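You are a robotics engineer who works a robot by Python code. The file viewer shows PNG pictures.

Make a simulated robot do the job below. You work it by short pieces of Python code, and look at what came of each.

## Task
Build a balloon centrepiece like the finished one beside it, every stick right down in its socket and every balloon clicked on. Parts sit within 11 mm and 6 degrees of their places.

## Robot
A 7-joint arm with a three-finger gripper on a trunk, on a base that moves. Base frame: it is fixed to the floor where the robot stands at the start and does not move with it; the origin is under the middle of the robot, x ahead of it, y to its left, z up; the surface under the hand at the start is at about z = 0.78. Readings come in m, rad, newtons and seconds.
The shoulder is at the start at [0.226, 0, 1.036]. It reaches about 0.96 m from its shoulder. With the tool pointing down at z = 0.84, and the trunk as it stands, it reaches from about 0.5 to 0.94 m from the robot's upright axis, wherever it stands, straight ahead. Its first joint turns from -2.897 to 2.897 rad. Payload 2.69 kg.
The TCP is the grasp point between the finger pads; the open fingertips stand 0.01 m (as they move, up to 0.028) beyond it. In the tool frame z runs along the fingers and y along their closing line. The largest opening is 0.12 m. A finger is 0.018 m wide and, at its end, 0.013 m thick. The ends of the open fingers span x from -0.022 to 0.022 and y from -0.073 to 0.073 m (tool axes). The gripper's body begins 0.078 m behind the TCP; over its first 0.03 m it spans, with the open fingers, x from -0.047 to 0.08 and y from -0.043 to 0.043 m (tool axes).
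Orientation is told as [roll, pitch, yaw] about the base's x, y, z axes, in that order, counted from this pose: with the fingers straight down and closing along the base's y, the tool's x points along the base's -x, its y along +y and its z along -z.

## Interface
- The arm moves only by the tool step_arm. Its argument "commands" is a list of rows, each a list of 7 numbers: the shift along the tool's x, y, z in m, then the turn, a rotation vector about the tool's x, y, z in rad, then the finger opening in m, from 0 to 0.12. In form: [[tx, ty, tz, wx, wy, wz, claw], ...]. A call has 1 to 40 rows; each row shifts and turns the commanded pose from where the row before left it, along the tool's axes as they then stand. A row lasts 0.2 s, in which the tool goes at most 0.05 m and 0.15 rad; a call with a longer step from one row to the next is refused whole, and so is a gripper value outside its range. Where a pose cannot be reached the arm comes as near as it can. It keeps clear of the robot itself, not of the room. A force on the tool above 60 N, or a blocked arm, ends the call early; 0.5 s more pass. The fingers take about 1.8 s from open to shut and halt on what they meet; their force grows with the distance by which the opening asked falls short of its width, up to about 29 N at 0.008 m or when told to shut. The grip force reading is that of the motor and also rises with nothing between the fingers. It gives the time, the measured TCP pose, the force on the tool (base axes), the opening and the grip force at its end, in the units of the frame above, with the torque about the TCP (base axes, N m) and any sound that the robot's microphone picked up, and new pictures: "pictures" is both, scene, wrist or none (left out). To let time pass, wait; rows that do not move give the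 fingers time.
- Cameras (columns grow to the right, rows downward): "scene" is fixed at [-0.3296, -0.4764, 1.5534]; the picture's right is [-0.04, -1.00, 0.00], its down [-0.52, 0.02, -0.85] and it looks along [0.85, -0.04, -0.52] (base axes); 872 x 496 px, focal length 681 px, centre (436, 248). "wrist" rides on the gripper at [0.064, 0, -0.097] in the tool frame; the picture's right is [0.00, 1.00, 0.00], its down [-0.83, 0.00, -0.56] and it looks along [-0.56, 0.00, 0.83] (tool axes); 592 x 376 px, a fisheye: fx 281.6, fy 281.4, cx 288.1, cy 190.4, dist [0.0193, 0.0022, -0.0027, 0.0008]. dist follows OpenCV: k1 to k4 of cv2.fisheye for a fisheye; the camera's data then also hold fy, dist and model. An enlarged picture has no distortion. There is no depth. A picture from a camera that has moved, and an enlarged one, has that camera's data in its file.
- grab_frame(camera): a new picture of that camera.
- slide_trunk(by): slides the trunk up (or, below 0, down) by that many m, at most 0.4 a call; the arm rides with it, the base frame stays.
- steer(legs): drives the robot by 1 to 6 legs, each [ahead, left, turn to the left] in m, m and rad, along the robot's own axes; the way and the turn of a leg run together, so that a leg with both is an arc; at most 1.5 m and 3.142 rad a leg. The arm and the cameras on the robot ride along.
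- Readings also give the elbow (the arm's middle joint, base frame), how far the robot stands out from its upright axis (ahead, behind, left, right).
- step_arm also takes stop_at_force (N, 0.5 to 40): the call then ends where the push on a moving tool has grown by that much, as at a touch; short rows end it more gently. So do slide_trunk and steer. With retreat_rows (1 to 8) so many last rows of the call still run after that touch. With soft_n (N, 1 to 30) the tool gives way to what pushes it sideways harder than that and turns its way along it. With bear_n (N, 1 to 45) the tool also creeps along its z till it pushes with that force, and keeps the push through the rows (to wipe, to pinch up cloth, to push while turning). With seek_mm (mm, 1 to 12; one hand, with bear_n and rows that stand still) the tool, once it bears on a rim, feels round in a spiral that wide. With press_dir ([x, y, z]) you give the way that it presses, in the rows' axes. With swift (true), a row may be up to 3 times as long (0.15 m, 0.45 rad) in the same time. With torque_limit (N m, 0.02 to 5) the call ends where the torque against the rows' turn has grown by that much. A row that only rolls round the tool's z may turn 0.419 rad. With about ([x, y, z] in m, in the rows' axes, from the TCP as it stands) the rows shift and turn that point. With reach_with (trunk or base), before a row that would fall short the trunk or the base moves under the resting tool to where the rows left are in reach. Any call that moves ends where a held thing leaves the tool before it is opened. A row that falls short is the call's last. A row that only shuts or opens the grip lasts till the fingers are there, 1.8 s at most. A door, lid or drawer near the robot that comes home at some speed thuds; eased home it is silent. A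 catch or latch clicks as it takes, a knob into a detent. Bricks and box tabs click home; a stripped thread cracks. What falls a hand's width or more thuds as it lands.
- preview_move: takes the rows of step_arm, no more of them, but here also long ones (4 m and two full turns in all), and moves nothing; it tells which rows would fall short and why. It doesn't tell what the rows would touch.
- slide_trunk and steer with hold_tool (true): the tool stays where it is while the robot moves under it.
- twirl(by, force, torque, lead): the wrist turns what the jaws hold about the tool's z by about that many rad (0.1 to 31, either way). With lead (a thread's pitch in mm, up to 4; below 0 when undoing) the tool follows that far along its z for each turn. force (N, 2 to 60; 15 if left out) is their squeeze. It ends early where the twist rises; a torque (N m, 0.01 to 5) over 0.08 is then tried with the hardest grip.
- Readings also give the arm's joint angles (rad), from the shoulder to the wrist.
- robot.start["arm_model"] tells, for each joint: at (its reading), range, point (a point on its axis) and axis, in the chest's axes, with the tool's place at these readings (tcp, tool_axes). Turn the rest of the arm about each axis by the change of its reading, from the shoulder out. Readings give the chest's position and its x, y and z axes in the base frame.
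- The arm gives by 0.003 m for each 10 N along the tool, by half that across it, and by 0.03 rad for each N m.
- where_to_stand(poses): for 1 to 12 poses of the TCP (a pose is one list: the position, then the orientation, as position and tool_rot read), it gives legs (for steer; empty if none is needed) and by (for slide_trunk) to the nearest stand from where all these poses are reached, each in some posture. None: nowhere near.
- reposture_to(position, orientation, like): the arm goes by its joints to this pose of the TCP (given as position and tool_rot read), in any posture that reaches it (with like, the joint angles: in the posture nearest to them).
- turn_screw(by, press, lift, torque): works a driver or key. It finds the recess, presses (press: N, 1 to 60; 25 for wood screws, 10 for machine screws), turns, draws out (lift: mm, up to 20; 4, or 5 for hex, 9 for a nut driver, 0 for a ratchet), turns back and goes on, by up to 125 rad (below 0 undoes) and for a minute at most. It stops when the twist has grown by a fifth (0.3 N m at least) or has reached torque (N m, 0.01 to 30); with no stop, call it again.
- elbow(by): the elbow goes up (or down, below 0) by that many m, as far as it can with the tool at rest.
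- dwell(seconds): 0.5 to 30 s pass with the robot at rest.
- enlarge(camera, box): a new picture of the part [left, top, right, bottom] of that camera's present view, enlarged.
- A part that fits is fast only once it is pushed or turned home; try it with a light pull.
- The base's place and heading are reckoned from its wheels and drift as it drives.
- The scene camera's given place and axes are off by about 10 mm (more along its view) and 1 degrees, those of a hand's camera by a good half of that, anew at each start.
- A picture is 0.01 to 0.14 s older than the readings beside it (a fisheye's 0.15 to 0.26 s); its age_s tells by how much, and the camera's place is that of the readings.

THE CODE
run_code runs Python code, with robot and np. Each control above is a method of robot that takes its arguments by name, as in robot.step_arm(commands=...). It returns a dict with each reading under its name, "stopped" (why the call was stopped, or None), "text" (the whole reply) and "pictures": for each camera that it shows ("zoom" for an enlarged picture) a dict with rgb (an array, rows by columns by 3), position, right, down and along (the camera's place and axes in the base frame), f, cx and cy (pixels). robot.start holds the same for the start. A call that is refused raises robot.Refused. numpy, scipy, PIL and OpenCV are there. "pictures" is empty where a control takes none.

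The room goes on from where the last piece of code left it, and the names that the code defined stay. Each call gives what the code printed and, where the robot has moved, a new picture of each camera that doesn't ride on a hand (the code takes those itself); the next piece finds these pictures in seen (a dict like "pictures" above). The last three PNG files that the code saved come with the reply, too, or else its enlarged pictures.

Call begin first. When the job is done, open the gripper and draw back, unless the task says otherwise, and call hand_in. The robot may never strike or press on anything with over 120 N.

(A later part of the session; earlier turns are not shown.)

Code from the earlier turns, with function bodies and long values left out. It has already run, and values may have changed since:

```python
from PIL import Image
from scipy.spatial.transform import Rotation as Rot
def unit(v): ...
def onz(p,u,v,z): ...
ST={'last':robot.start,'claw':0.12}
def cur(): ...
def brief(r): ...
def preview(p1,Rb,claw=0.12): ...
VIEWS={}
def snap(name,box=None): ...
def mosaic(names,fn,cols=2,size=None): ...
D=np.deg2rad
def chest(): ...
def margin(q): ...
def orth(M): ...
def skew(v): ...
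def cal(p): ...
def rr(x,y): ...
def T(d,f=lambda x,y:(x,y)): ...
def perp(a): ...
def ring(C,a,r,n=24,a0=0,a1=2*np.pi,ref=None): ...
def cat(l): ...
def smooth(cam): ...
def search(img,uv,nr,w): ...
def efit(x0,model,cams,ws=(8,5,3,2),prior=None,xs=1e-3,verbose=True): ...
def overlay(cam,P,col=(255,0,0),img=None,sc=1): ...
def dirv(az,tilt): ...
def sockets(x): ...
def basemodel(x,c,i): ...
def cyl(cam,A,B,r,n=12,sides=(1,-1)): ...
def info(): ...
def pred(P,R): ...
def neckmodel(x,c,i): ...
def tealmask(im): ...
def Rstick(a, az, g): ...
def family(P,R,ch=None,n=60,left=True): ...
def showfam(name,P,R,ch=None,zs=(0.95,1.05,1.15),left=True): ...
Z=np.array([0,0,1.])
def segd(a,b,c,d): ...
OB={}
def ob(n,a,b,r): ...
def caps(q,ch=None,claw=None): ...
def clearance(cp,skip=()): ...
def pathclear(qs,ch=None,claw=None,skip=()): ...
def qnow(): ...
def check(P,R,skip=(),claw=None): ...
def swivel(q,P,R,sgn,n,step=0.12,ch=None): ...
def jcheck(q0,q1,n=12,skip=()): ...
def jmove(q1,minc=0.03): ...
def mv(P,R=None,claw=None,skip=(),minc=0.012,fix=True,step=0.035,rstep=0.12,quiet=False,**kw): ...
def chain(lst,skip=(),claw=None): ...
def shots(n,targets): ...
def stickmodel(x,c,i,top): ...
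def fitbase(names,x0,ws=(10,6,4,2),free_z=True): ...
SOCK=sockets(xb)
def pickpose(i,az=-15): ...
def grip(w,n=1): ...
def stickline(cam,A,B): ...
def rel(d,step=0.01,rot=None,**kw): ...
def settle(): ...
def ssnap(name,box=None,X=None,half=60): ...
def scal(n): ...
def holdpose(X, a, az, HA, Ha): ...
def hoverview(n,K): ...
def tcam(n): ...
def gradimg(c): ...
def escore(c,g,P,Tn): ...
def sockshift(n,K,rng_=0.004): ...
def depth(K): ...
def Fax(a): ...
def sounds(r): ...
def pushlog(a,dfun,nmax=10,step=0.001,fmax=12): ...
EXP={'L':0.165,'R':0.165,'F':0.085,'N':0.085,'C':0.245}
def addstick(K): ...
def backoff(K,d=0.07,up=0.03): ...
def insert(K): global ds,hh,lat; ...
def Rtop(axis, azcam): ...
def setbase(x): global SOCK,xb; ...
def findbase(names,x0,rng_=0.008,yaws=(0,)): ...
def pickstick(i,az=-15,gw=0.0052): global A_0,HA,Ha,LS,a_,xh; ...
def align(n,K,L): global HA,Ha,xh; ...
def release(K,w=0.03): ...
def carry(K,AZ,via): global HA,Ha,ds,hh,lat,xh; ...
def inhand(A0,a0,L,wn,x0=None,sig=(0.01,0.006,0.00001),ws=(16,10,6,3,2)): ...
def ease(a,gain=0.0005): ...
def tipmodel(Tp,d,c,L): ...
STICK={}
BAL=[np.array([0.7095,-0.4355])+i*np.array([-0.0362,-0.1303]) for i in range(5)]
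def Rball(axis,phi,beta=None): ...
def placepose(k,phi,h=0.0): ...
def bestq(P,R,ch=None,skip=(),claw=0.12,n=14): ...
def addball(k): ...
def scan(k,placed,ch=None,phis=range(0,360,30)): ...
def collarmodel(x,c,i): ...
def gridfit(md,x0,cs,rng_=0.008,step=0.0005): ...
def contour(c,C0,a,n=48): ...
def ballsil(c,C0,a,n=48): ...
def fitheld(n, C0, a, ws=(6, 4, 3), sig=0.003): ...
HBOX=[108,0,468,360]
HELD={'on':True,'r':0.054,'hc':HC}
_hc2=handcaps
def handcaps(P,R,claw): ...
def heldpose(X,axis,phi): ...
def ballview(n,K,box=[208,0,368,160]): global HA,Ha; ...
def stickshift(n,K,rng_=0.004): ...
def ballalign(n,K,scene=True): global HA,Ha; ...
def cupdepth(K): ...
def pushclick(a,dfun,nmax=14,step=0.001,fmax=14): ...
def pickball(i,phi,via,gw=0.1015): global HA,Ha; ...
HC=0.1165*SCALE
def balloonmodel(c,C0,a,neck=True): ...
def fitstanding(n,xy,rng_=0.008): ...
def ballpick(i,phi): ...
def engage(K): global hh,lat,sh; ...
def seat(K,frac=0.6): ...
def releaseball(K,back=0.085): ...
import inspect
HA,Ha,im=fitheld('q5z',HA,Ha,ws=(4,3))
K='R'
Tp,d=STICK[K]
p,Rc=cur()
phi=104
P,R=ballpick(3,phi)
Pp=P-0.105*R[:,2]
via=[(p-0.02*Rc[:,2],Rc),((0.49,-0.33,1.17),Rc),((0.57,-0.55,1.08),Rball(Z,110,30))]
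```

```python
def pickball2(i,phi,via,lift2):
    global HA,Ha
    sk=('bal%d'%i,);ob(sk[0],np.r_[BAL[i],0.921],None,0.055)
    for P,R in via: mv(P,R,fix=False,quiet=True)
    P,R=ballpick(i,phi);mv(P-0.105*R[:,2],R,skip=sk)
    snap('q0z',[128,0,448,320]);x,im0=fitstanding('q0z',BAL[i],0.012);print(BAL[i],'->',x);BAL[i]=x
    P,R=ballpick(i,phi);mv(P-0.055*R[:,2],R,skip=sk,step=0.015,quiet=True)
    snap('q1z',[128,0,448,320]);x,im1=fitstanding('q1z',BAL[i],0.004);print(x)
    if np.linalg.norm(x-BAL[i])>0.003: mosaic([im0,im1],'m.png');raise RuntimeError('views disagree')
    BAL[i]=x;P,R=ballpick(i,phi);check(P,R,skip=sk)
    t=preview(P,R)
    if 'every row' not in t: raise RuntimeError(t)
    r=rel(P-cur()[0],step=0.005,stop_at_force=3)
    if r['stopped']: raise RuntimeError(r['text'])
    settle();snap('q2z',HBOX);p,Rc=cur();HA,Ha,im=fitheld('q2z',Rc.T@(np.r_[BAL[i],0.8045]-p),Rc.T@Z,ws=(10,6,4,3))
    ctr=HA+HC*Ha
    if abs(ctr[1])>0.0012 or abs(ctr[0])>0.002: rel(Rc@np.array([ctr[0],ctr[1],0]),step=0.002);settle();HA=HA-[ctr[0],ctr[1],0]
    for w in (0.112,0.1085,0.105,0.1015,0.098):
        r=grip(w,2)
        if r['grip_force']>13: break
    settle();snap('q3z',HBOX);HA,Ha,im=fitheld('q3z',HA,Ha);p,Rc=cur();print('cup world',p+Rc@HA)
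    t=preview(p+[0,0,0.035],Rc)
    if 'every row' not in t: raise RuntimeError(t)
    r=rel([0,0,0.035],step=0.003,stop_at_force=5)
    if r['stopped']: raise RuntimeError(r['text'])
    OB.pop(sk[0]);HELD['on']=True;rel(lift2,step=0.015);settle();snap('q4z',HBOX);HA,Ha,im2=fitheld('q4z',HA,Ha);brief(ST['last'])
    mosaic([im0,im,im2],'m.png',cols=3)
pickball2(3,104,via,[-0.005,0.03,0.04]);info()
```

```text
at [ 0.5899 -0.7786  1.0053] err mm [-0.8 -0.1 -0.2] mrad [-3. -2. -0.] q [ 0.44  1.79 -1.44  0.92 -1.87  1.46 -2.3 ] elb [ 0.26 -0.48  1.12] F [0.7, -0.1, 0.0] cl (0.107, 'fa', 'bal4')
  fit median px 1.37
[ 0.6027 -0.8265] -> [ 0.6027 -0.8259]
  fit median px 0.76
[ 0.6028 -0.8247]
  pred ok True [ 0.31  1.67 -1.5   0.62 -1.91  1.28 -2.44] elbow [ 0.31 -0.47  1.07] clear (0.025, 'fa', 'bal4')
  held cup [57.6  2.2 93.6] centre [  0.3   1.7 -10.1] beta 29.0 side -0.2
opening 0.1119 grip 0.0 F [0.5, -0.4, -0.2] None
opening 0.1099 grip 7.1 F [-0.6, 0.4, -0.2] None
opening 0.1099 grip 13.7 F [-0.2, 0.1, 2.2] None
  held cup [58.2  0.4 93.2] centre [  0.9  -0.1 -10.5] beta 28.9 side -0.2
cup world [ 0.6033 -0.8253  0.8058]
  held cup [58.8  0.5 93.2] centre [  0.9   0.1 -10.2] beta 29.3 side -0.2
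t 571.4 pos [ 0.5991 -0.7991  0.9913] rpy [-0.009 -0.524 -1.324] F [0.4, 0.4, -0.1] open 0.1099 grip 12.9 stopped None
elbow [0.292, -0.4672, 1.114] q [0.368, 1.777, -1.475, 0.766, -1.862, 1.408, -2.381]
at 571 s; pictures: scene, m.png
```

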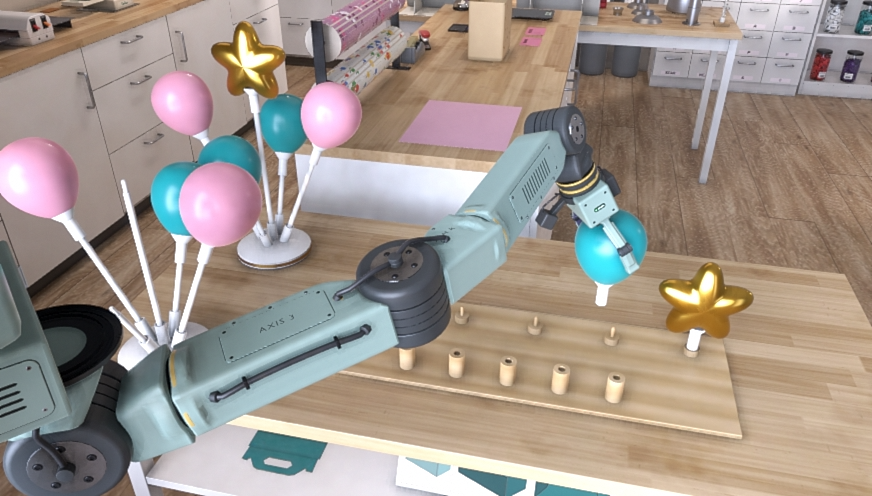

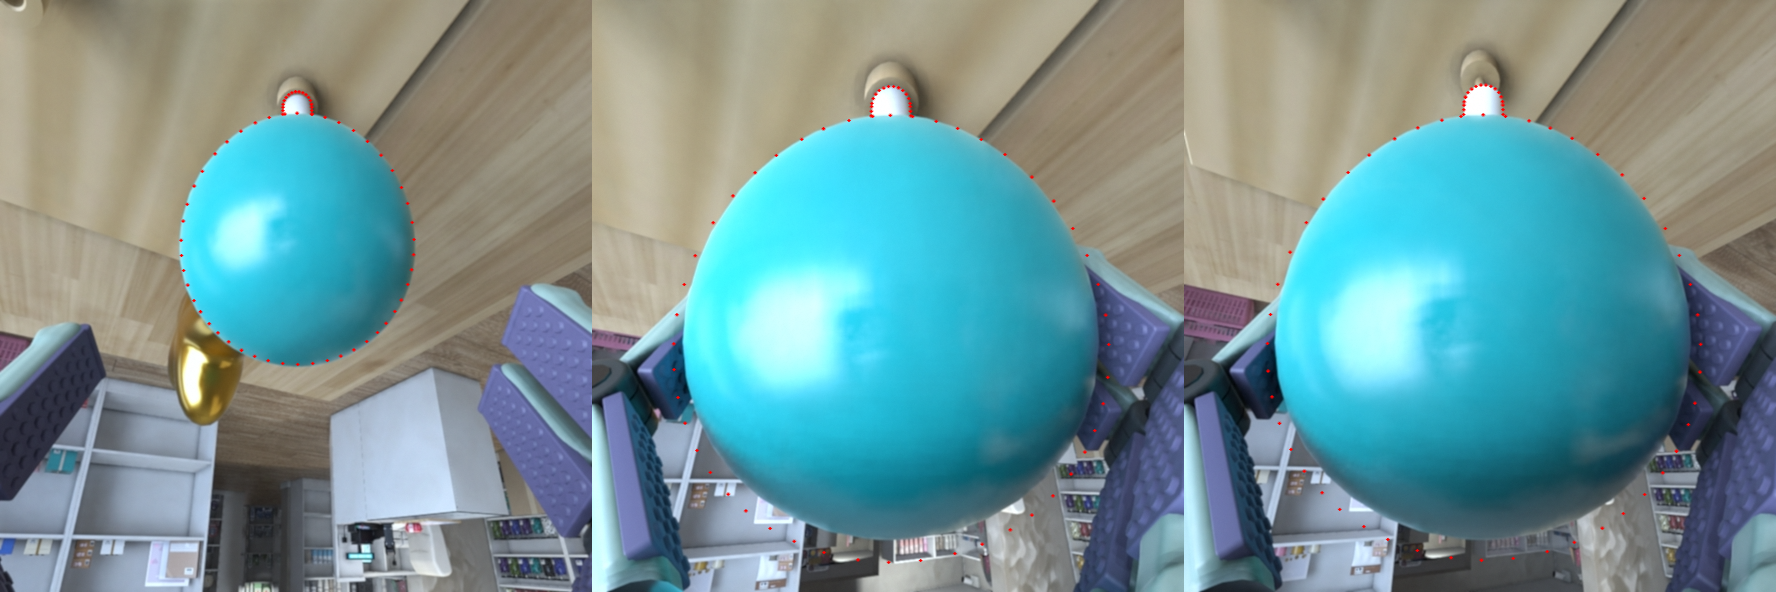

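```python
HA=np.array([0.0575,0.0005,0.0965]);HA,Ha,im=fitheld('q4z',HA,Ha,ws=(6,4,3));mosaic([im],'m.png',cols=1)
K='N';Tp,d=STICK[K];M,a=SOCK[K];ah=unit(a+0.3*(d-a))
def Npath(phi):
    return [heldpose((0.58,-0.62,0.93),Z,90),heldpose((0.55,-0.52,0.97),Z,45),heldpose((0.52,-0.45,1.0),Z,0),heldpose((0.45,-0.38,1.02),unit(Z+ah),phi),heldpose((0.40,-0.22,1.03),ah,phi),heldpose((0.43,-0.05,1.03),ah,phi),heldpose(Tp+0.035*d,ah,phi)]
for phi in (300,320):
    print(phi);wp=Npath(phi)
    P,R=heldpose(Tp-0.021*d,ah,phi)
    chain(wp+[(P,R),(P-0.085*R[:,2],R)],skip=('stN',),claw=0.12)
```

```text
held cup [59.   0.5 96.9] centre [ 0.9 -0.1 -6.4] beta 29.3 side -0.3
300
[ 0.58  -0.624  1.043] True [ 0.54  1.91 -1.39  1.43 -1.78  1.75 -1.69] q1max 0.54 elb [ 0.23 -0.47  1.16] (0.076, 'held', 'bal4')
[ 0.547 -0.523  1.083] False [ 0.4   2.16 -1.6   1.38 -1.36  2.01 -0.87] q1max 0.52 elb [ 0.27 -0.42  1.24] (0.117, 'neck', 'hold1')
[ 0.516 -0.45   1.113] False [ 0.52  2.16 -1.54  1.48 -0.97  2.01  0.03] q1max 0.52 elb [ 0.24 -0.43  1.24] (0.106, 'fap', 'bR')
[ 0.426 -0.369  1.13 ] False [ 1.    2.16 -1.18  1.74 -0.52  1.84  1.07] q1max 1.00 elb [ 0.09 -0.41  1.25] (0.08, 'fa', 'bR')
[ 0.354 -0.201  1.132] True [ 1.34  2.1  -0.63  2.25 -0.31  1.57  1.34] q1max 1.34 elb [-0.01 -0.37  1.24] (0.05, 'fa', 'bR')
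[ 0.384 -0.031  1.132] True [ 0.58  2.16 -0.56  2.28 -0.47  1.41  2.14] q1max 1.33 elb [ 0.2  -0.42  1.26] (0.082, 'held', 'bR')
[0.46  0.004 1.073] True [ 0.28  2.16 -0.9   2.27 -0.74  1.28  2.22] q1max 0.52 elb [ 0.29 -0.4   1.26] (0.076, 'cam', 'bR')
[ 0.482 -0.004  1.023] True [ 0.27  2.14 -1.06  2.33 -0.84  1.17  2.19] q1max 0.28 elb [ 0.3  -0.4   1.25] (0.052, 'cam', 'bR')
[ 0.471 -0.029  1.103] True [ 0.34  2.13 -0.86  2.19 -0.71  1.39  2.13] q1max 0.34 elb [ 0.28 -0.41  1.25] (0.049, 'cam', 'bR')
320
[ 0.58  -0.624  1.043] True [ 0.54  1.91 -1.39  1.43 -1.78  1.75 -1.69] q1max 0.54 elb [ 0.23 -0.47  1.16] (0.076, 'held', 'bal4')
[ 0.547 -0.523  1.083] False [ 0.4   2.16 -1.6   1.38 -1.36  2.01 -0.87] q1max 0.52 elb [ 0.27 -0.42  1.24] (0.117, 'neck', 'hold1')
[ 0.516 -0.45   1.113] False [ 0.52  2.16 -1.54  1.48 -0.97  2.01  0.03] q1max 0.52 elb [ 0.24 -0.43  1.24] (0.106, 'fap', 'bR')
[ 0.425 -0.37   1.13 ] False [ 0.9   2.16 -1.18  1.73 -0.61  1.97  0.83] q1max 0.90 elb [ 0.12 -0.42  1.25] (0.074, 'fa', 'bR')
[ 0.353 -0.202  1.132] True [ 1.19  2.15 -0.64  2.21 -0.38  1.69  1.15] q1max 1.19 elb [ 0.03 -0.38  1.26] (0.055, 'fa', 'bR')
[ 0.383 -0.032  1.132] True [ 0.35  2.16 -0.66  2.2  -0.5   1.59  1.95] q1max 1.15 elb [ 0.27 -0.4   1.26] (0.082, 'held', 'bR')
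[0.459 0.003 1.073] True [ 0.13  2.16 -0.98  2.17 -0.71  1.46  1.95] q1max 0.31 elb [ 0.33 -0.38  1.26] (0.078, 'cam', 'stC')
[ 0.481 -0.005  1.022] True [ 0.11  2.12 -1.12  2.23 -0.82  1.37  1.91] q1max 0.12 elb [ 0.34 -0.38  1.24] (0.045, 'cam', 'stC')
[ 0.481 -0.02   1.106] True [ 0.15  2.16 -0.96  2.06 -0.7   1.56  1.86] q1max 0.15 elb [ 0.33 -0.38  1.25] (0.048, 'cam', 'stC')
at 571 s; pictures: m.png
```

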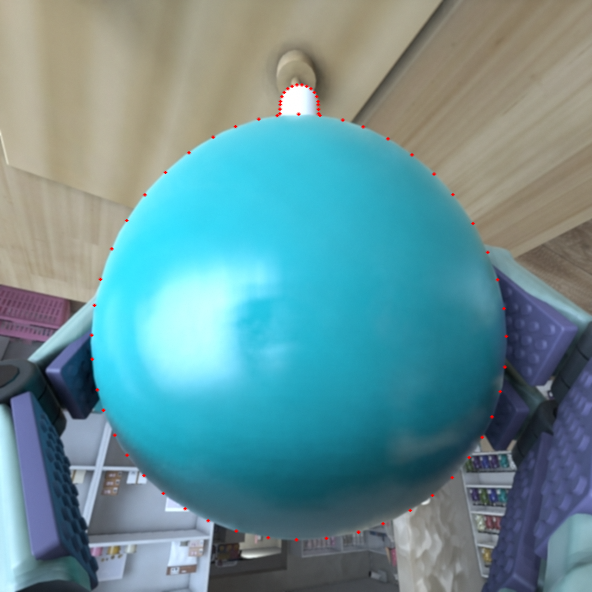

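```python
def lean(deg,az): return np.array([np.sin(D(deg))*np.cos(D(az)),np.sin(D(deg))*np.sin(D(az)),np.cos(D(deg))])
phi=310
Ph,Rf=heldpose(Tp+0.035*d,ah,phi);print(Rf,np.rad2deg(np.arctan2(Rf[1,0],Rf[0,0])))
wp=[heldpose((0.58,-0.62,0.93),Z,95),((0.52,-0.50,1.06),Rtop(lean(22,135),55)),((0.48,-0.44,1.07),Rtop(lean(18,150),5)),((0.43,-0.37,1.08),Rtop(lean(15,190),-35)),((0.37,-0.22,1.09),Rtop(lean(15,230),-45)),((0.385,-0.07,1.10),Rf),((0.435,0.005,1.10),Rf),(Ph,Rf)]
P,R=heldpose(Tp-0.021*d,ah,phi)
chain(wp);chain(wp+[(P,R),(P-0.085*R[:,2],R)],skip=('stN',),claw=0.12)
```

```text
[[ 0.6896 -0.7215  0.0625]
 [-0.7114 -0.6586  0.2454]
 [-0.1359 -0.2137 -0.9674]] -45.891061934603925
[ 0.58  -0.624  1.043] True [ 0.57  1.9  -1.38  1.46 -1.77  1.72 -1.77] q1max 0.57 elb [ 0.22 -0.47  1.16] (0.076, 'held', 'bal4')
[ 0.52 -0.5   1.06] True [ 0.82  1.78 -1.07  1.89 -1.52  1.74 -0.81] q1max 0.82 elb [ 0.13 -0.48  1.13] (0.111, 'neck', 'hold1')
[ 0.48 -0.44  1.07] True [ 0.91  1.79 -0.98  2.02 -1.31  1.75  0.13] q1max 0.91 elb [ 0.1  -0.47  1.14] (0.12, 'fap', 'bR')
[ 0.43 -0.37  1.08] True [ 1.06  1.84 -0.9   2.12 -0.98  1.69  0.93] q1max 1.06 elb [ 0.05 -0.45  1.15] (0.076, 'fa', 'bR')
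[ 0.37 -0.22  1.09] True [ 1.13  1.93 -0.68  2.34 -0.57  1.6   1.36] q1max 1.13 elb [ 0.03 -0.43  1.19] (0.049, 'fa', 'bR')
[ 0.385 -0.07   1.1  ] True [ 0.72  2.16 -0.64  2.33 -0.44  1.42  1.81] q1max 1.10 elb [ 0.16 -0.42  1.26] (0.063, 'held', 'bR')
[0.435 0.005 1.1  ] True [ 0.22  2.16 -0.83  2.21 -0.66  1.43  2.13] q1max 0.58 elb [ 0.31 -0.39  1.26] (0.062, 'neck', 'stN')
[0.459 0.004 1.073] True [ 0.2   2.15 -0.94  2.22 -0.73  1.38  2.09] q1max 0.21 elb [ 0.32 -0.39  1.25] (0.027, 'neck', 'stN')
[ 0.58  -0.624  1.043] True [ 0.57  1.9  -1.38  1.46 -1.77  1.72 -1.77] q1max 0.57 elb [ 0.22 -0.47  1.16] (0.076, 'held', 'bal4')
[ 0.52 -0.5   1.06] True [ 0.82  1.78 -1.07  1.89 -1.52  1.74 -0.81] q1max 0.82 elb [ 0.13 -0.48  1.13] (0.111, 'neck', 'hold1')
[ 0.48 -0.44  1.07] True [ 0.91  1.79 -0.98  2.02 -1.31  1.75  0.13] q1max 0.91 elb [ 0.1  -0.47  1.14] (0.113, 'fap', 'bR')
[ 0.43 -0.37  1.08] True [ 1.06  1.84 -0.9   2.12 -0.98  1.69  0.93] q1max 1.06 elb [ 0.05 -0.45  1.15] (0.068, 'fa', 'bR')
[ 0.37 -0.22  1.09] True [ 1.13  1.93 -0.68  2.34 -0.57  1.6   1.36] q1max 1.13 elb [ 0.03 -0.43  1.19] (0.043, 'fa', 'bR')
[ 0.385 -0.07   1.1  ] True [ 0.72  2.16 -0.64  2.33 -0.44  1.42  1.81] q1max 1.10 elb [ 0.16 -0.42  1.26] (0.063, 'held', 'bR')
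[0.435 0.005 1.1  ] True [ 0.22  2.16 -0.83  2.21 -0.66  1.43  2.13] q1max 0.58 elb [ 0.31 -0.39  1.26] (0.085, 'cam', 'bR')
[0.459 0.004 1.073] True [ 0.2   2.15 -0.94  2.22 -0.73  1.38  2.09] q1max 0.21 elb [ 0.32 -0.39  1.25] (0.082, 'cam', 'bR')
[ 0.482 -0.004  1.023] True [ 0.19  2.12 -1.08  2.28 -0.84  1.28  2.06] q1max 0.19 elb [ 0.33 -0.4   1.24] (0.058, 'cam', 'bR')
[ 0.476 -0.025  1.105] True [ 0.24  2.13 -0.91  2.12 -0.71  1.48  2.  ] q1max 0.24 elb [ 0.31 -0.4   1.25] (0.056, 'cam', 'bR')
at 571 s; pictures: none, as the robot has not moved
```

```python
for P,R in wp[:-1]: mv(P,R,fix=False,step=0.025,rstep=0.1)
mv(*wp[-1],step=0.015,minc=0.01)
sh,lat,hh=ballalign('n1',K)
```

```text
at [ 0.5817 -0.6252  1.0413] err mm [ 1.3 -1.3 -2.1] mrad [-4. -6. -3.] q [ 0.56  1.88 -1.37  1.46 -1.79  1.72 -1.76] elb [ 0.22 -0.47  1.16] F [-0.1, -0.6, -0.2] cl (0.114, 'neck', 'hold2')
at [ 0.5184 -0.5007  1.0603] err mm [-1.6 -0.7  0.3] mrad [7. 5. 5.] q [ 0.84  1.8  -1.08  1.89 -1.49  1.72 -0.82] elb [ 0.13 -0.48  1.14] F [0.8, -0.9, -0.5] cl (0.132, 'neck', 'hold0')
at [ 0.4822 -0.4387  1.0707] err mm [2.2 1.3 0.7] mrad [-5. -0. -1.] q [ 0.94  1.84 -1.    2.02 -1.28  1.7   0.12] elb [ 0.09 -0.47  1.15] F [0.1, -0.3, 0.4] cl (0.117, 'fap', 'bR')
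at [ 0.4285 -0.371   1.0814] err mm [-1.5 -1.   1.4] mrad [ 6. -5. -1.] q [ 1.1   1.88 -0.92  2.12 -0.95  1.65  0.89] elb [ 0.04 -0.44  1.17] F [0.4, -0.5, -0.7] cl (0.076, 'fa', 'bR')
at [ 0.3699 -0.2188  1.0925] err mm [-0.1  1.2  2.5] mrad [-5. -3. -2.] q [ 1.18  1.98 -0.67  2.34 -0.55  1.57  1.31] elb [ 0.02 -0.41  1.2 ] F [-0.1, -0.1, 1.5] cl (0.066, 'held', 'bR')
at [ 0.3873 -0.0693  1.0978] err mm [ 2.3  0.7 -2.2] mrad [5. 7. 2.] q [ 0.6   2.09 -0.66  2.33 -0.5   1.47  1.92] elb [ 0.2  -0.43  1.24] F [-0.4, 0.2, 0.4] cl (0.082, 'cam', 'bR')
at [0.4333 0.0041 1.1004] err mm [-1.7 -0.9  0.4] mrad [-3. -1.  3.] q [ 0.18  2.12 -0.82  2.21 -0.69  1.47  2.17] elb [ 0.32 -0.39  1.25] F [-0.1, -0.3, -0.2] cl (0.063, 'neck', 'stN')
at [0.4604 0.0039 1.0734] err mm [1.1 0.1 0.2] mrad [2. 0. 3.] q [ 0.02  1.96 -0.89  2.21 -0.87  1.56  2.26] elb [ 0.38 -0.39  1.19] F [-0.2, 0.0, -0.5] cl (0.026, 'neck', 'stN')
  held cup [58.7  0.7 97.1] centre [ 1.1 -0.  -6.5] beta 29.1 side -0.3
  stick shift [-1.3 -0.3 -0.6] cup over tip 34.8 lateral [2.2 0.9 0.8] angle 1.1
at 587 s; pictures: scene, m.png
```

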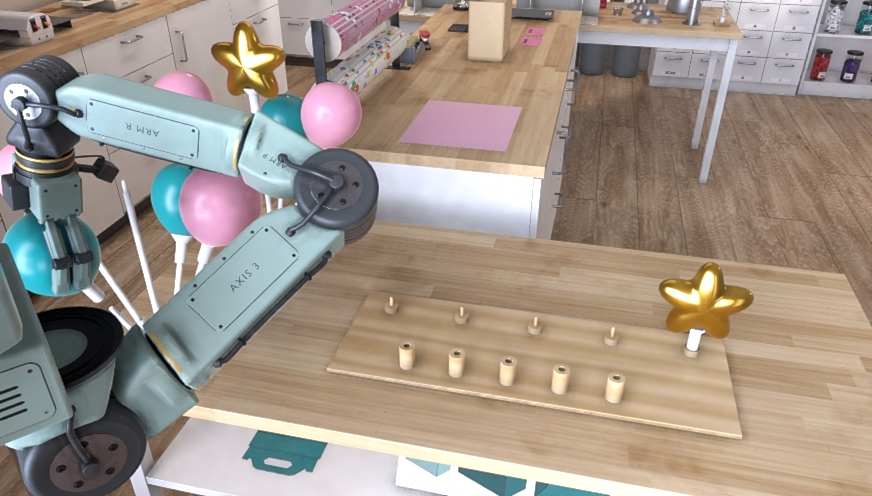

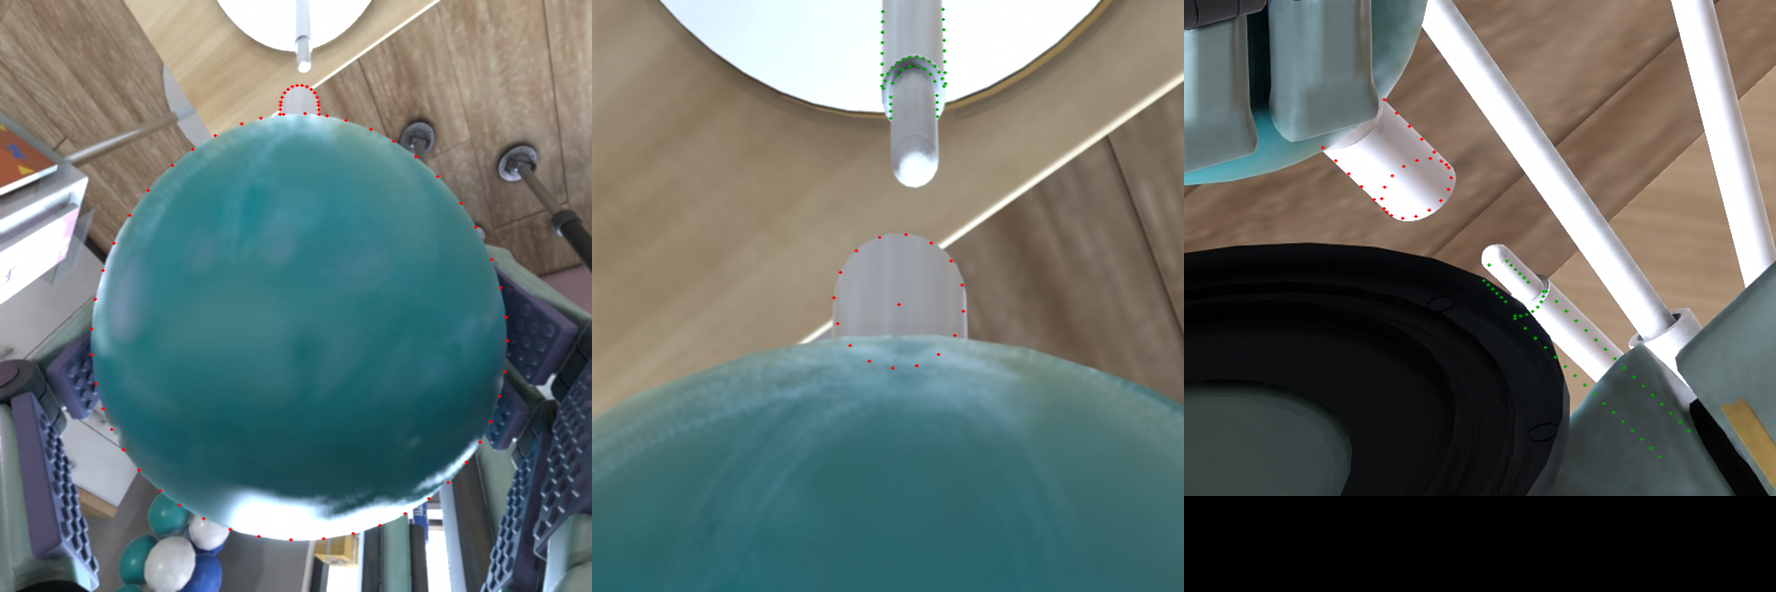

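```python
r=rel(-(hh-0.008)*d-0.7*lat,step=0.003,stop_at_force=3);settle();brief(r)
sh,lat,hh=ballalign('n2',K)
```

```text
t 589.7 pos [ 0.4701 -0.0003  1.0474] rpy [-0.217 -0.136  2.344] F [0.0, -0.4, 0.0] open 0.1099 grip 12.9 stopped None
  held cup [58.7  0.7 97.1] centre [ 1.1 -0.  -6.4] beta 29.1 side -0.3
  stick shift [-0.3 -0.3 -0.1] cup over tip 6.7 lateral [ 0.   0.8 -0.1] angle 1.1
at 590 s; pictures: scene, m.png
```

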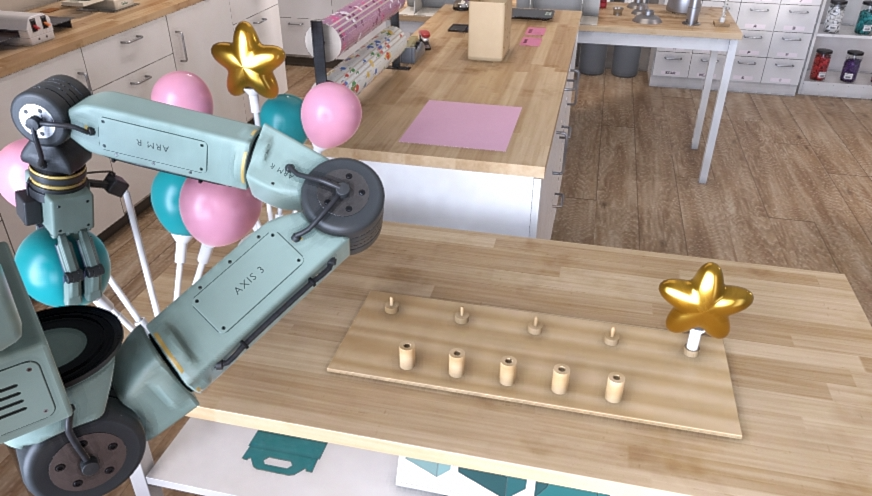

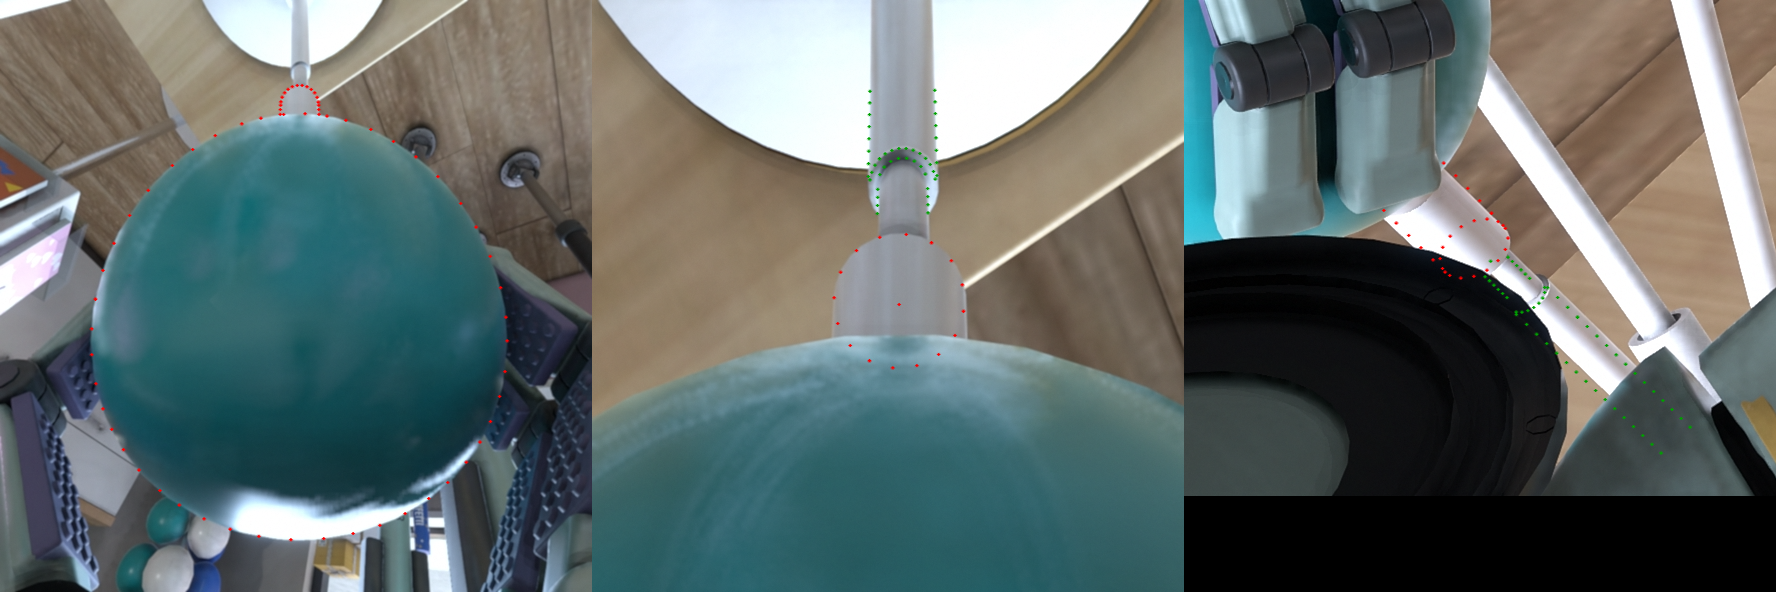

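```python
rel(-1.0*lat,step=0.002);settle()
p,Rc=cur();e=p+Rc@HA-Tp-sh;hh=e@d;print(np.round((e-hh*d)*1000,1),hh)
if engage(K):
    ok=seat(K);print('seated',ok)
ballview('n3',K)
```

```text
[0.2 0.2 0. ] 0.006108512190183629
depth 8.1 Fax -0.0 Flat [-0.2 -0.6  0. ] Tq [0.01 0.01 0.03] None []
shift [ 1.3 -2.4  0.9] depth 15.2 Fax 0.1 Flat [-0.2 -0.1 -0.1] Tq [-0.01  0.02  0.01] None []
  depth 16.4 Fax -1.1 Flat [-0.1 -0.3 -0. ] Tq [ 0.    0.03 -0.04] 0.1099 13.8 [] 
  depth 16.2 Fax 1.1 Flat [ 0.2 -0.3  0.1] Tq [ 0.03 -0.04  0.03] 0.1099 13.5 [] 
  depth 16.2 Fax 0.3 Flat [-0.4 -0.4 -0.1] Tq [ 0.02 -0.03 -0.03] 0.1099 12.8 [] 
  depth 16.7 Fax 2.4 Flat [0.7 0.1 0.3] Tq [ 0.09 -0.11  0.04] 0.1099 13.5 ['heard: snap'] 
time: 601.2
position: [0.481, -0.008, 1.0276]
tool_rot: [-0.224, -0.135, 2.348]
force: [-0.2, 0.4, 2.5]
mean force: [-0.68, 0.63, 2.89]
wrist_torque: [0.09, -0.11, 0.04]
opening: 0.1099
grip_force: 13.5
joint angles: [0.042, 1.871, -1.002, 2.272, -0.99, 1.515, 2.22]
elbow: [0.3812, -0.4058, 1.1626]
joints allow a turn about the tool's z of: [0.873, -5.411]
trunk travel left (down, up): [-0.613, 0.0]
robot x, y, heading: [0.0485, 0.0504, -0.97]
stands out: [0.641, 0.306, 0.391, 0.306]
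chest position: [0.1208, -0.0519, 1.0377]
chest axes: [[0.5646, -0.8254, 0.0002], [0.8254, 0.5646, 0.0001], [-0.0002, 0.0001, 1.0]]
heard: snap
  depth 16.8 Fax 5.2 Flat [ 0.1  0.6 -0. ] Tq [ 0.   -0.08  0.04] 0.1099 13.2 [] 
  depth 17.8 Fax 7.3 Flat [-0.4  0.1 -0.2] Tq [ 0.03 -0.04  0.01] 0.1099 12.9 [] 
seated True
  held cup [58.5  0.5 97.2] centre [ 1.1 -0.  -6.5] beta 29.0 side -0.3
  cup over tip -17.8 lateral [ 0.4 -1.6  0.4] angle 1.0
at 603 s; pictures: scene, m.png
```

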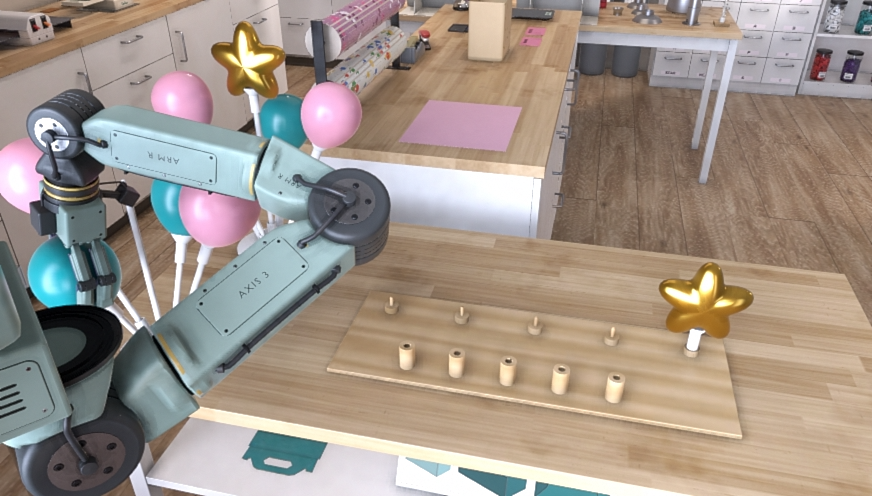

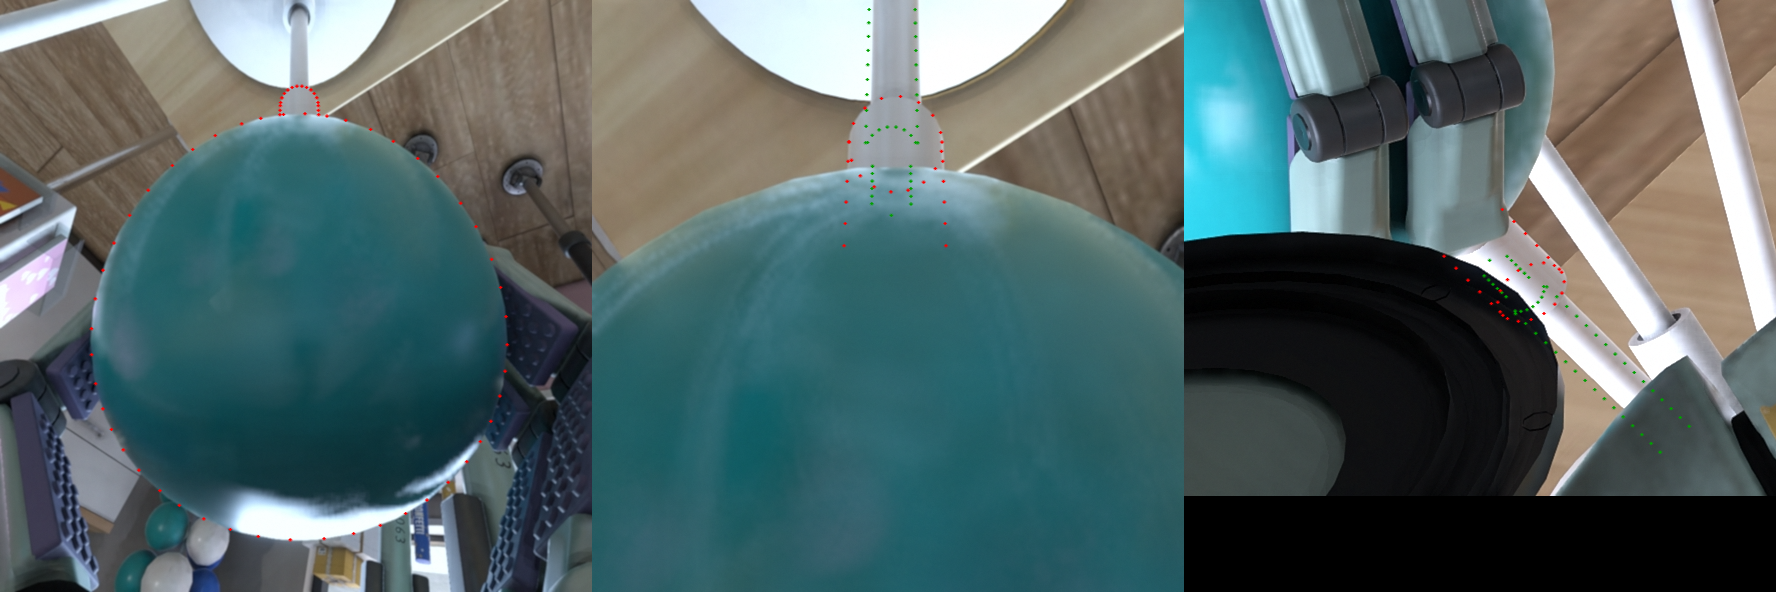

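```python
releaseball(K)
ssnap('st0',X=np.r_[BAL[4],0.885],half=62)
ssnap('ms0',X=np.array([0.952,-0.178,1.175]),half=52)
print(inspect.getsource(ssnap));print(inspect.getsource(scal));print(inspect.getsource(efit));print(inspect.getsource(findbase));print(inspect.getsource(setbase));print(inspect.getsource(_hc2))
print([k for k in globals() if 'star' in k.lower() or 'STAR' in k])
```

```text
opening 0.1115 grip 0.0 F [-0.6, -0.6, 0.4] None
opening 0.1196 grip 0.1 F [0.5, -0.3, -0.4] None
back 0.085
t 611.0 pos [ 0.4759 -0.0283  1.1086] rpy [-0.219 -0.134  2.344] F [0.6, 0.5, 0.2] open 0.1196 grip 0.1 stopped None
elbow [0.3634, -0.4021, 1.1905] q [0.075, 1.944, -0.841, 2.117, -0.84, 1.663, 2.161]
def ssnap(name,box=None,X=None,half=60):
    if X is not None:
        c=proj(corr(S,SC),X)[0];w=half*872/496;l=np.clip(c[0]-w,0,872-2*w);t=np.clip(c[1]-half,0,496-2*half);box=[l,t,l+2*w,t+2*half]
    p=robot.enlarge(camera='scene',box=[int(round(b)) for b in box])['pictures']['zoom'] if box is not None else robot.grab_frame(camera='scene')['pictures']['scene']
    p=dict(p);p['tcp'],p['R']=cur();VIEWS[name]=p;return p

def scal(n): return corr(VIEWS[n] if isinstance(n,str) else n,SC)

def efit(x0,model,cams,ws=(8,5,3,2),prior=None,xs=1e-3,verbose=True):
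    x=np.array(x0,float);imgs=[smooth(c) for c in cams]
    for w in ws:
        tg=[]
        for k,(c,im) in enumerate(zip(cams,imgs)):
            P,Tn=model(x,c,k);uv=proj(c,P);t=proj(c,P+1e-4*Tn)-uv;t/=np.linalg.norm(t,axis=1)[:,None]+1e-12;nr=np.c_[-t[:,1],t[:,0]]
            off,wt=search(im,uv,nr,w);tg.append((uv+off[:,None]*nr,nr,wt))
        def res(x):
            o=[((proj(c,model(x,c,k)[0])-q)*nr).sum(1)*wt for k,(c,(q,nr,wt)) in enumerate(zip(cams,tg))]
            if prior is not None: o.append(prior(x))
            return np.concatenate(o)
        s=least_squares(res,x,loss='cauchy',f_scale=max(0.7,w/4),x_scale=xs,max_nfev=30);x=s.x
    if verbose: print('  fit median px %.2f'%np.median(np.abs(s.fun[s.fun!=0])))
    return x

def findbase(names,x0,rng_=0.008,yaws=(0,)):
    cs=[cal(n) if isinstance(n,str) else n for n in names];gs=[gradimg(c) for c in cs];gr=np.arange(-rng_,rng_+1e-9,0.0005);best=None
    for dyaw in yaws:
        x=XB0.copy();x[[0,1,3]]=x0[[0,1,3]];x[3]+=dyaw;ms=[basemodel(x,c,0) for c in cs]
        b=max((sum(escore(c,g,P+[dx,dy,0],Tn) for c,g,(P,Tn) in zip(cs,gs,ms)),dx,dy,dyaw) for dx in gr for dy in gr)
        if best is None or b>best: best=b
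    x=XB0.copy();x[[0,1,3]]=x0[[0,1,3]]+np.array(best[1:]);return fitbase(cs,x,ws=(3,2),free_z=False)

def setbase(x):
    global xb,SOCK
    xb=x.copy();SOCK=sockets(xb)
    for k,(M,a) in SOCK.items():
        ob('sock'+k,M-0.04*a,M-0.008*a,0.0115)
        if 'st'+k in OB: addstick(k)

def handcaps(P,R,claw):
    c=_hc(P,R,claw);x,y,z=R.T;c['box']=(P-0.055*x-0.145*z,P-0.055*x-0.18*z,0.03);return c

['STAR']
at 611 s; pictures: scene, 1120_zoom.png, 1121_zoom.png
```

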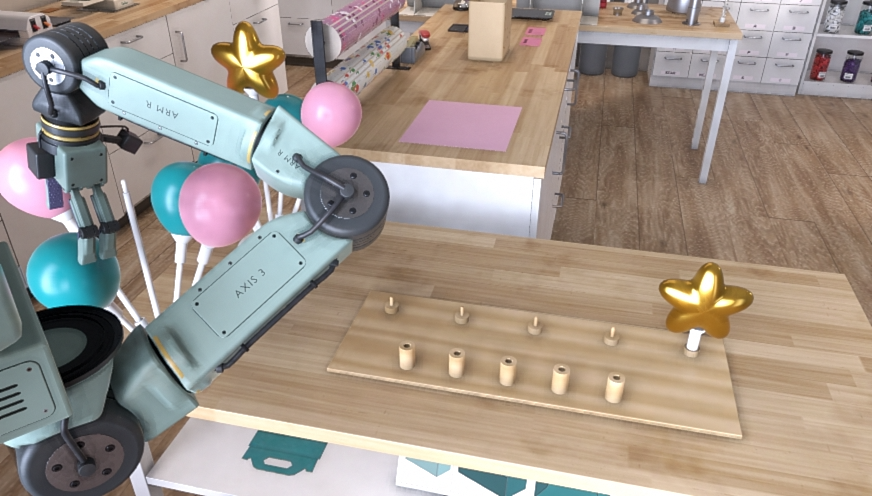

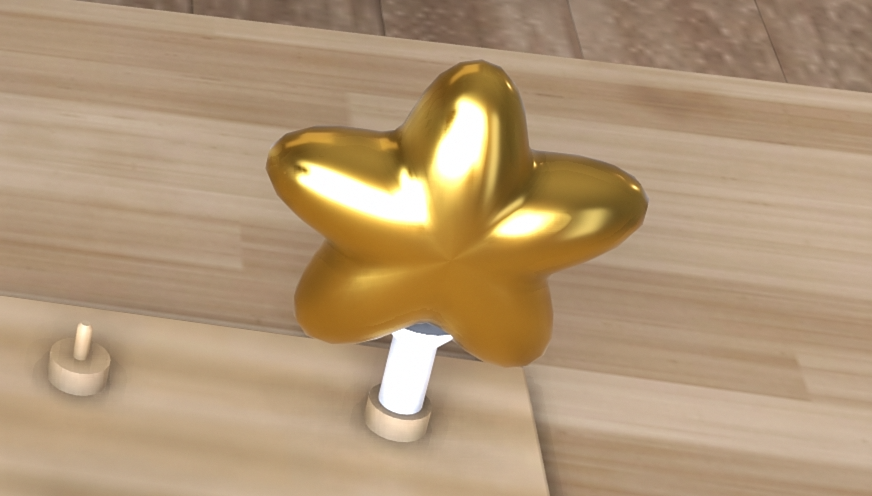

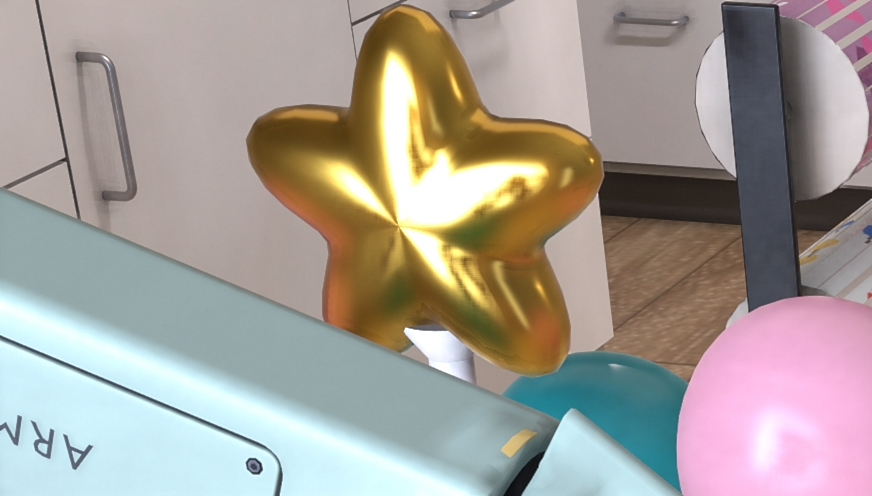

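```python
def Rstar(naz,beta,s):
    l=np.array([np.cos(D(naz+90)),np.sin(D(naz+90)),0]);b=D(beta)
    z=-(np.cos(b)*Z+np.sin(b)*l);x=s*(np.cos(b)*l-np.sin(b)*Z);return np.c_[x,np.cross(z,x),z]
def chat(x,y,h,dz=0):
    A=Rot.from_rotvec([0,0,h]).as_matrix();c0,A0=chest();x0,y0,h0=ST['last']['robot x, y, heading']
    loc=Rot.from_rotvec([0,0,-h0]).as_matrix()@(c0-[x0,y0,0]);return np.array([x,y,dz])+A@loc,A
SP=np.r_[BAL[4],0.8013+0.094];SC_=np.array([0.6013,-0.0494,1.1137-0.018+0.094])
import time;t0=time.time()
def tryp(P,R,ch,skip):
    b=bestq(P,R,ch,skip=skip,claw=0.08,n=6)
    return '--' if b is None else '%s m%.2f cl%.3f %s'%(np.round(b[1],1),margin(b[1]),b[2][0],b[2][2])
for beta in (-54,-36,-18,0,18,36,54):
    for s in (1,-1):
        Rp=Rstar(-15.5,beta,s);Rq=Rstar(-19.3,beta,s)
        print(beta,s,'pick',tryp(SP+[0,0,0.03]-0.008*Rp[:,2],Rp,None,('bal4',)),'| place',tryp(SC_+[0,0,0.035]-0.008*Rq[:,2],Rq,None,('stC',)))
print(time.time()-t0)
```

```text
-54 1 pick -- | place [ 0.3  2.  -1.   1.8 -0.6  1.1 -0.5] m0.18 cl0.083 bR
-54 -1 pick -- | place [ 0.4  2.  -1.   1.8 -0.5  1.1  2.7] m0.15 cl0.063 bR
-36 1 pick -- | place [-0.1  1.8 -0.7  1.7 -1.1  1.8 -0.1] m0.21 cl0.076 bR
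-36 -1 pick -- | place [ 0.1  2.  -0.9  1.6 -0.7  1.5  2.8] m0.12 cl0.101 bR
-18 1 pick -- | place [-0.2  2.  -0.8  1.5 -1.   2.  -0.1] m0.04 cl0.086 bR
-18 -1 pick -- | place [-0.1  2.2 -1.   1.5 -0.8  1.8  2.9] m0.01 cl0.132 bR
0 1 pick -- | place --
0 -1 pick -- | place --
18 1 pick -- | place --
18 -1 pick -- | place --
36 1 pick -- | place --
36 -1 pick -- | place --
54 1 pick -- | place --
54 -1 pick -- | place --
4.33774995803833
at 611 s; pictures: none, as the robot has not moved
```

```python
c=tcam('n3h')
for uv in [(422,148),(522,178)]: print(uv,onz(c,uv,0.0))
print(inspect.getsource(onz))
snap('fl0');Image.fromarray(VIEWS['fl0']['rgb']).resize((1184,752)).save('fl.png')
dv=np.array([np.cos(D(-105)),np.sin(D(-105))])
for s_ in (0.3,0.36,0.42,0.5):
    x,y=np.array([0.0485,0.0504])+s_*dv;ch=chat(x,y,-0.97)
    for beta in (-27,-36):
        Rp=Rstar(-15.5,beta,1)
        print(s_,beta,'pick',tryp(SP-0.008*Rp[:,2],Rp,ch,('bal4',)),'| pre',tryp(SP-0.12*Rp[:,2],Rp,ch,('bal4',)))
```

```text
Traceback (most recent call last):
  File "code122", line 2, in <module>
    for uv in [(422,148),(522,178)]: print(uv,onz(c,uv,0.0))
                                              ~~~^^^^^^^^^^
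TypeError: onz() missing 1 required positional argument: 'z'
at 611 s; pictures: none, as the robot has not moved
```

```python
for uv in [(422,148),(522,178)]: print(uv,onz(c,uv[0],uv[1],0.0))
snap('fl0');Image.fromarray(VIEWS['fl0']['rgb']).resize((1184,752)).save('fl.png')
dv=np.array([np.cos(D(-105)),np.sin(D(-105))])
for s_ in (0.3,0.36,0.42,0.5):
    x,y=np.array([0.0485,0.0504])+s_*dv;ch=chat(x,y,-0.97)
    for beta in (-27,-36):
        Rp=Rstar(-15.5,beta,1)
        print(s_,beta,'pick',tryp(SP-0.008*Rp[:,2],Rp,ch,('bal4',)),'| pre',tryp(SP-0.12*Rp[:,2],Rp,ch,('bal4',)))
```

```text
(422, 148) [0.236  0.0315 0.    ]
(522, 178) [-0.0225 -0.1244  0.    ]
0.3 -27 pick -- | pre --
0.3 -36 pick -- | pre --
0.36 -27 pick -- | pre --
0.36 -36 pick -- | pre --
0.42 -27 pick [ 0.2  1.7 -1.6  0.7 -1.   1.8 -1.7] m0.26 cl0.081 table | pre --
0.42 -36 pick [ 0.1  1.7 -1.9  0.4 -0.7  1.8 -1.9] m0.20 cl0.079 table | pre --
0.5 -27 pick [ 0.3  1.7 -1.5  1.  -1.1  1.7 -1.5] m0.35 cl0.081 table | pre [ 0.2  1.8 -1.5  0.7 -1.   1.9 -1.6] m0.13 cl0.181 table
0.5 -36 pick [ 0.2  1.5 -1.2  0.9 -1.2  1.8 -1.5] m0.21 cl0.079 table | pre [ 0.   1.8 -1.5  0.3 -1.   2.  -1.8] m0.01 cl0.170 table
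at 611 s; pictures: fl.png
```

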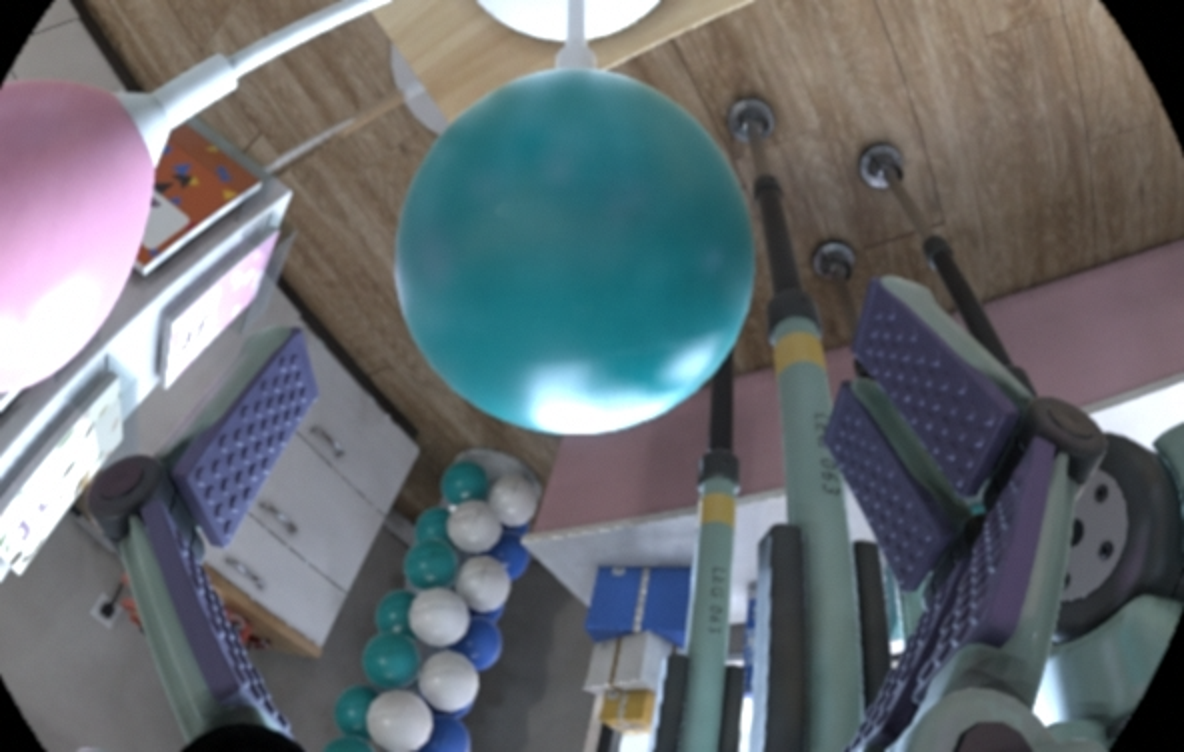

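```python
p,Rc=cur()
out=[(p+[-0.005,-0.005,0.015],Rc),((0.39,-0.07,1.12),Rc),((0.37,-0.22,1.10),Rtop(lean(15,230),-45)),((0.43,-0.37,1.08),Rtop(lean(15,190),-35)),((0.46,-0.44,1.07),Rtop(lean(18,170),5)),((0.46,-0.48,1.07),Rtop(lean(15,130),50))]
chain(out)
ssnap('ct0',X=STICK['C'][0],half=42);c=scal('ct0')
mosaic([overlay(c,np.vstack([tipmodel(*STICK['C'],c,EXP['C']+0.02)[0],STICK['C'][0]]),(0,160,0))],'m.png',cols=1)
```

```text
[ 0.471 -0.033  1.124] True [ 0.08  1.96 -0.81  2.09 -0.81  1.69  2.16] q1max 0.08 elb [ 0.36 -0.4   1.2 ] (0.046, 'fa', 'bN')
[ 0.39 -0.07  1.12] True [ 0.24  1.88 -0.6   2.27 -0.66  1.73  2.25] q1max 0.24 elb [ 0.31 -0.44  1.18] (0.041, 'fa', 'bN')
[ 0.37 -0.22  1.1 ] True [ 0.57  1.59 -0.48  2.32 -0.72  2.01  1.88] q1max 0.57 elb [ 0.2  -0.49  1.08] (0.053, 'fa', 'bN')
[ 0.43 -0.37  1.08] True [ 0.81  1.58 -0.73  2.12 -1.14  2.01  1.11] q1max 0.81 elb [ 0.12 -0.49  1.07] (0.043, 'fa', 'bR')
[ 0.46 -0.44  1.07] True [ 0.8   1.53 -0.78  2.02 -1.38  2.01  0.18] q1max 0.81 elb [ 0.13 -0.49  1.05] (0.073, 'fa', 'bR')
[ 0.46 -0.48  1.07] True [ 0.82  1.67 -0.92  1.94 -1.45  2.01 -0.7 ] q1max 0.82 elb [ 0.12 -0.49  1.1 ] (0.132, 'fap', 'bR')
at 611 s; pictures: m.png
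```

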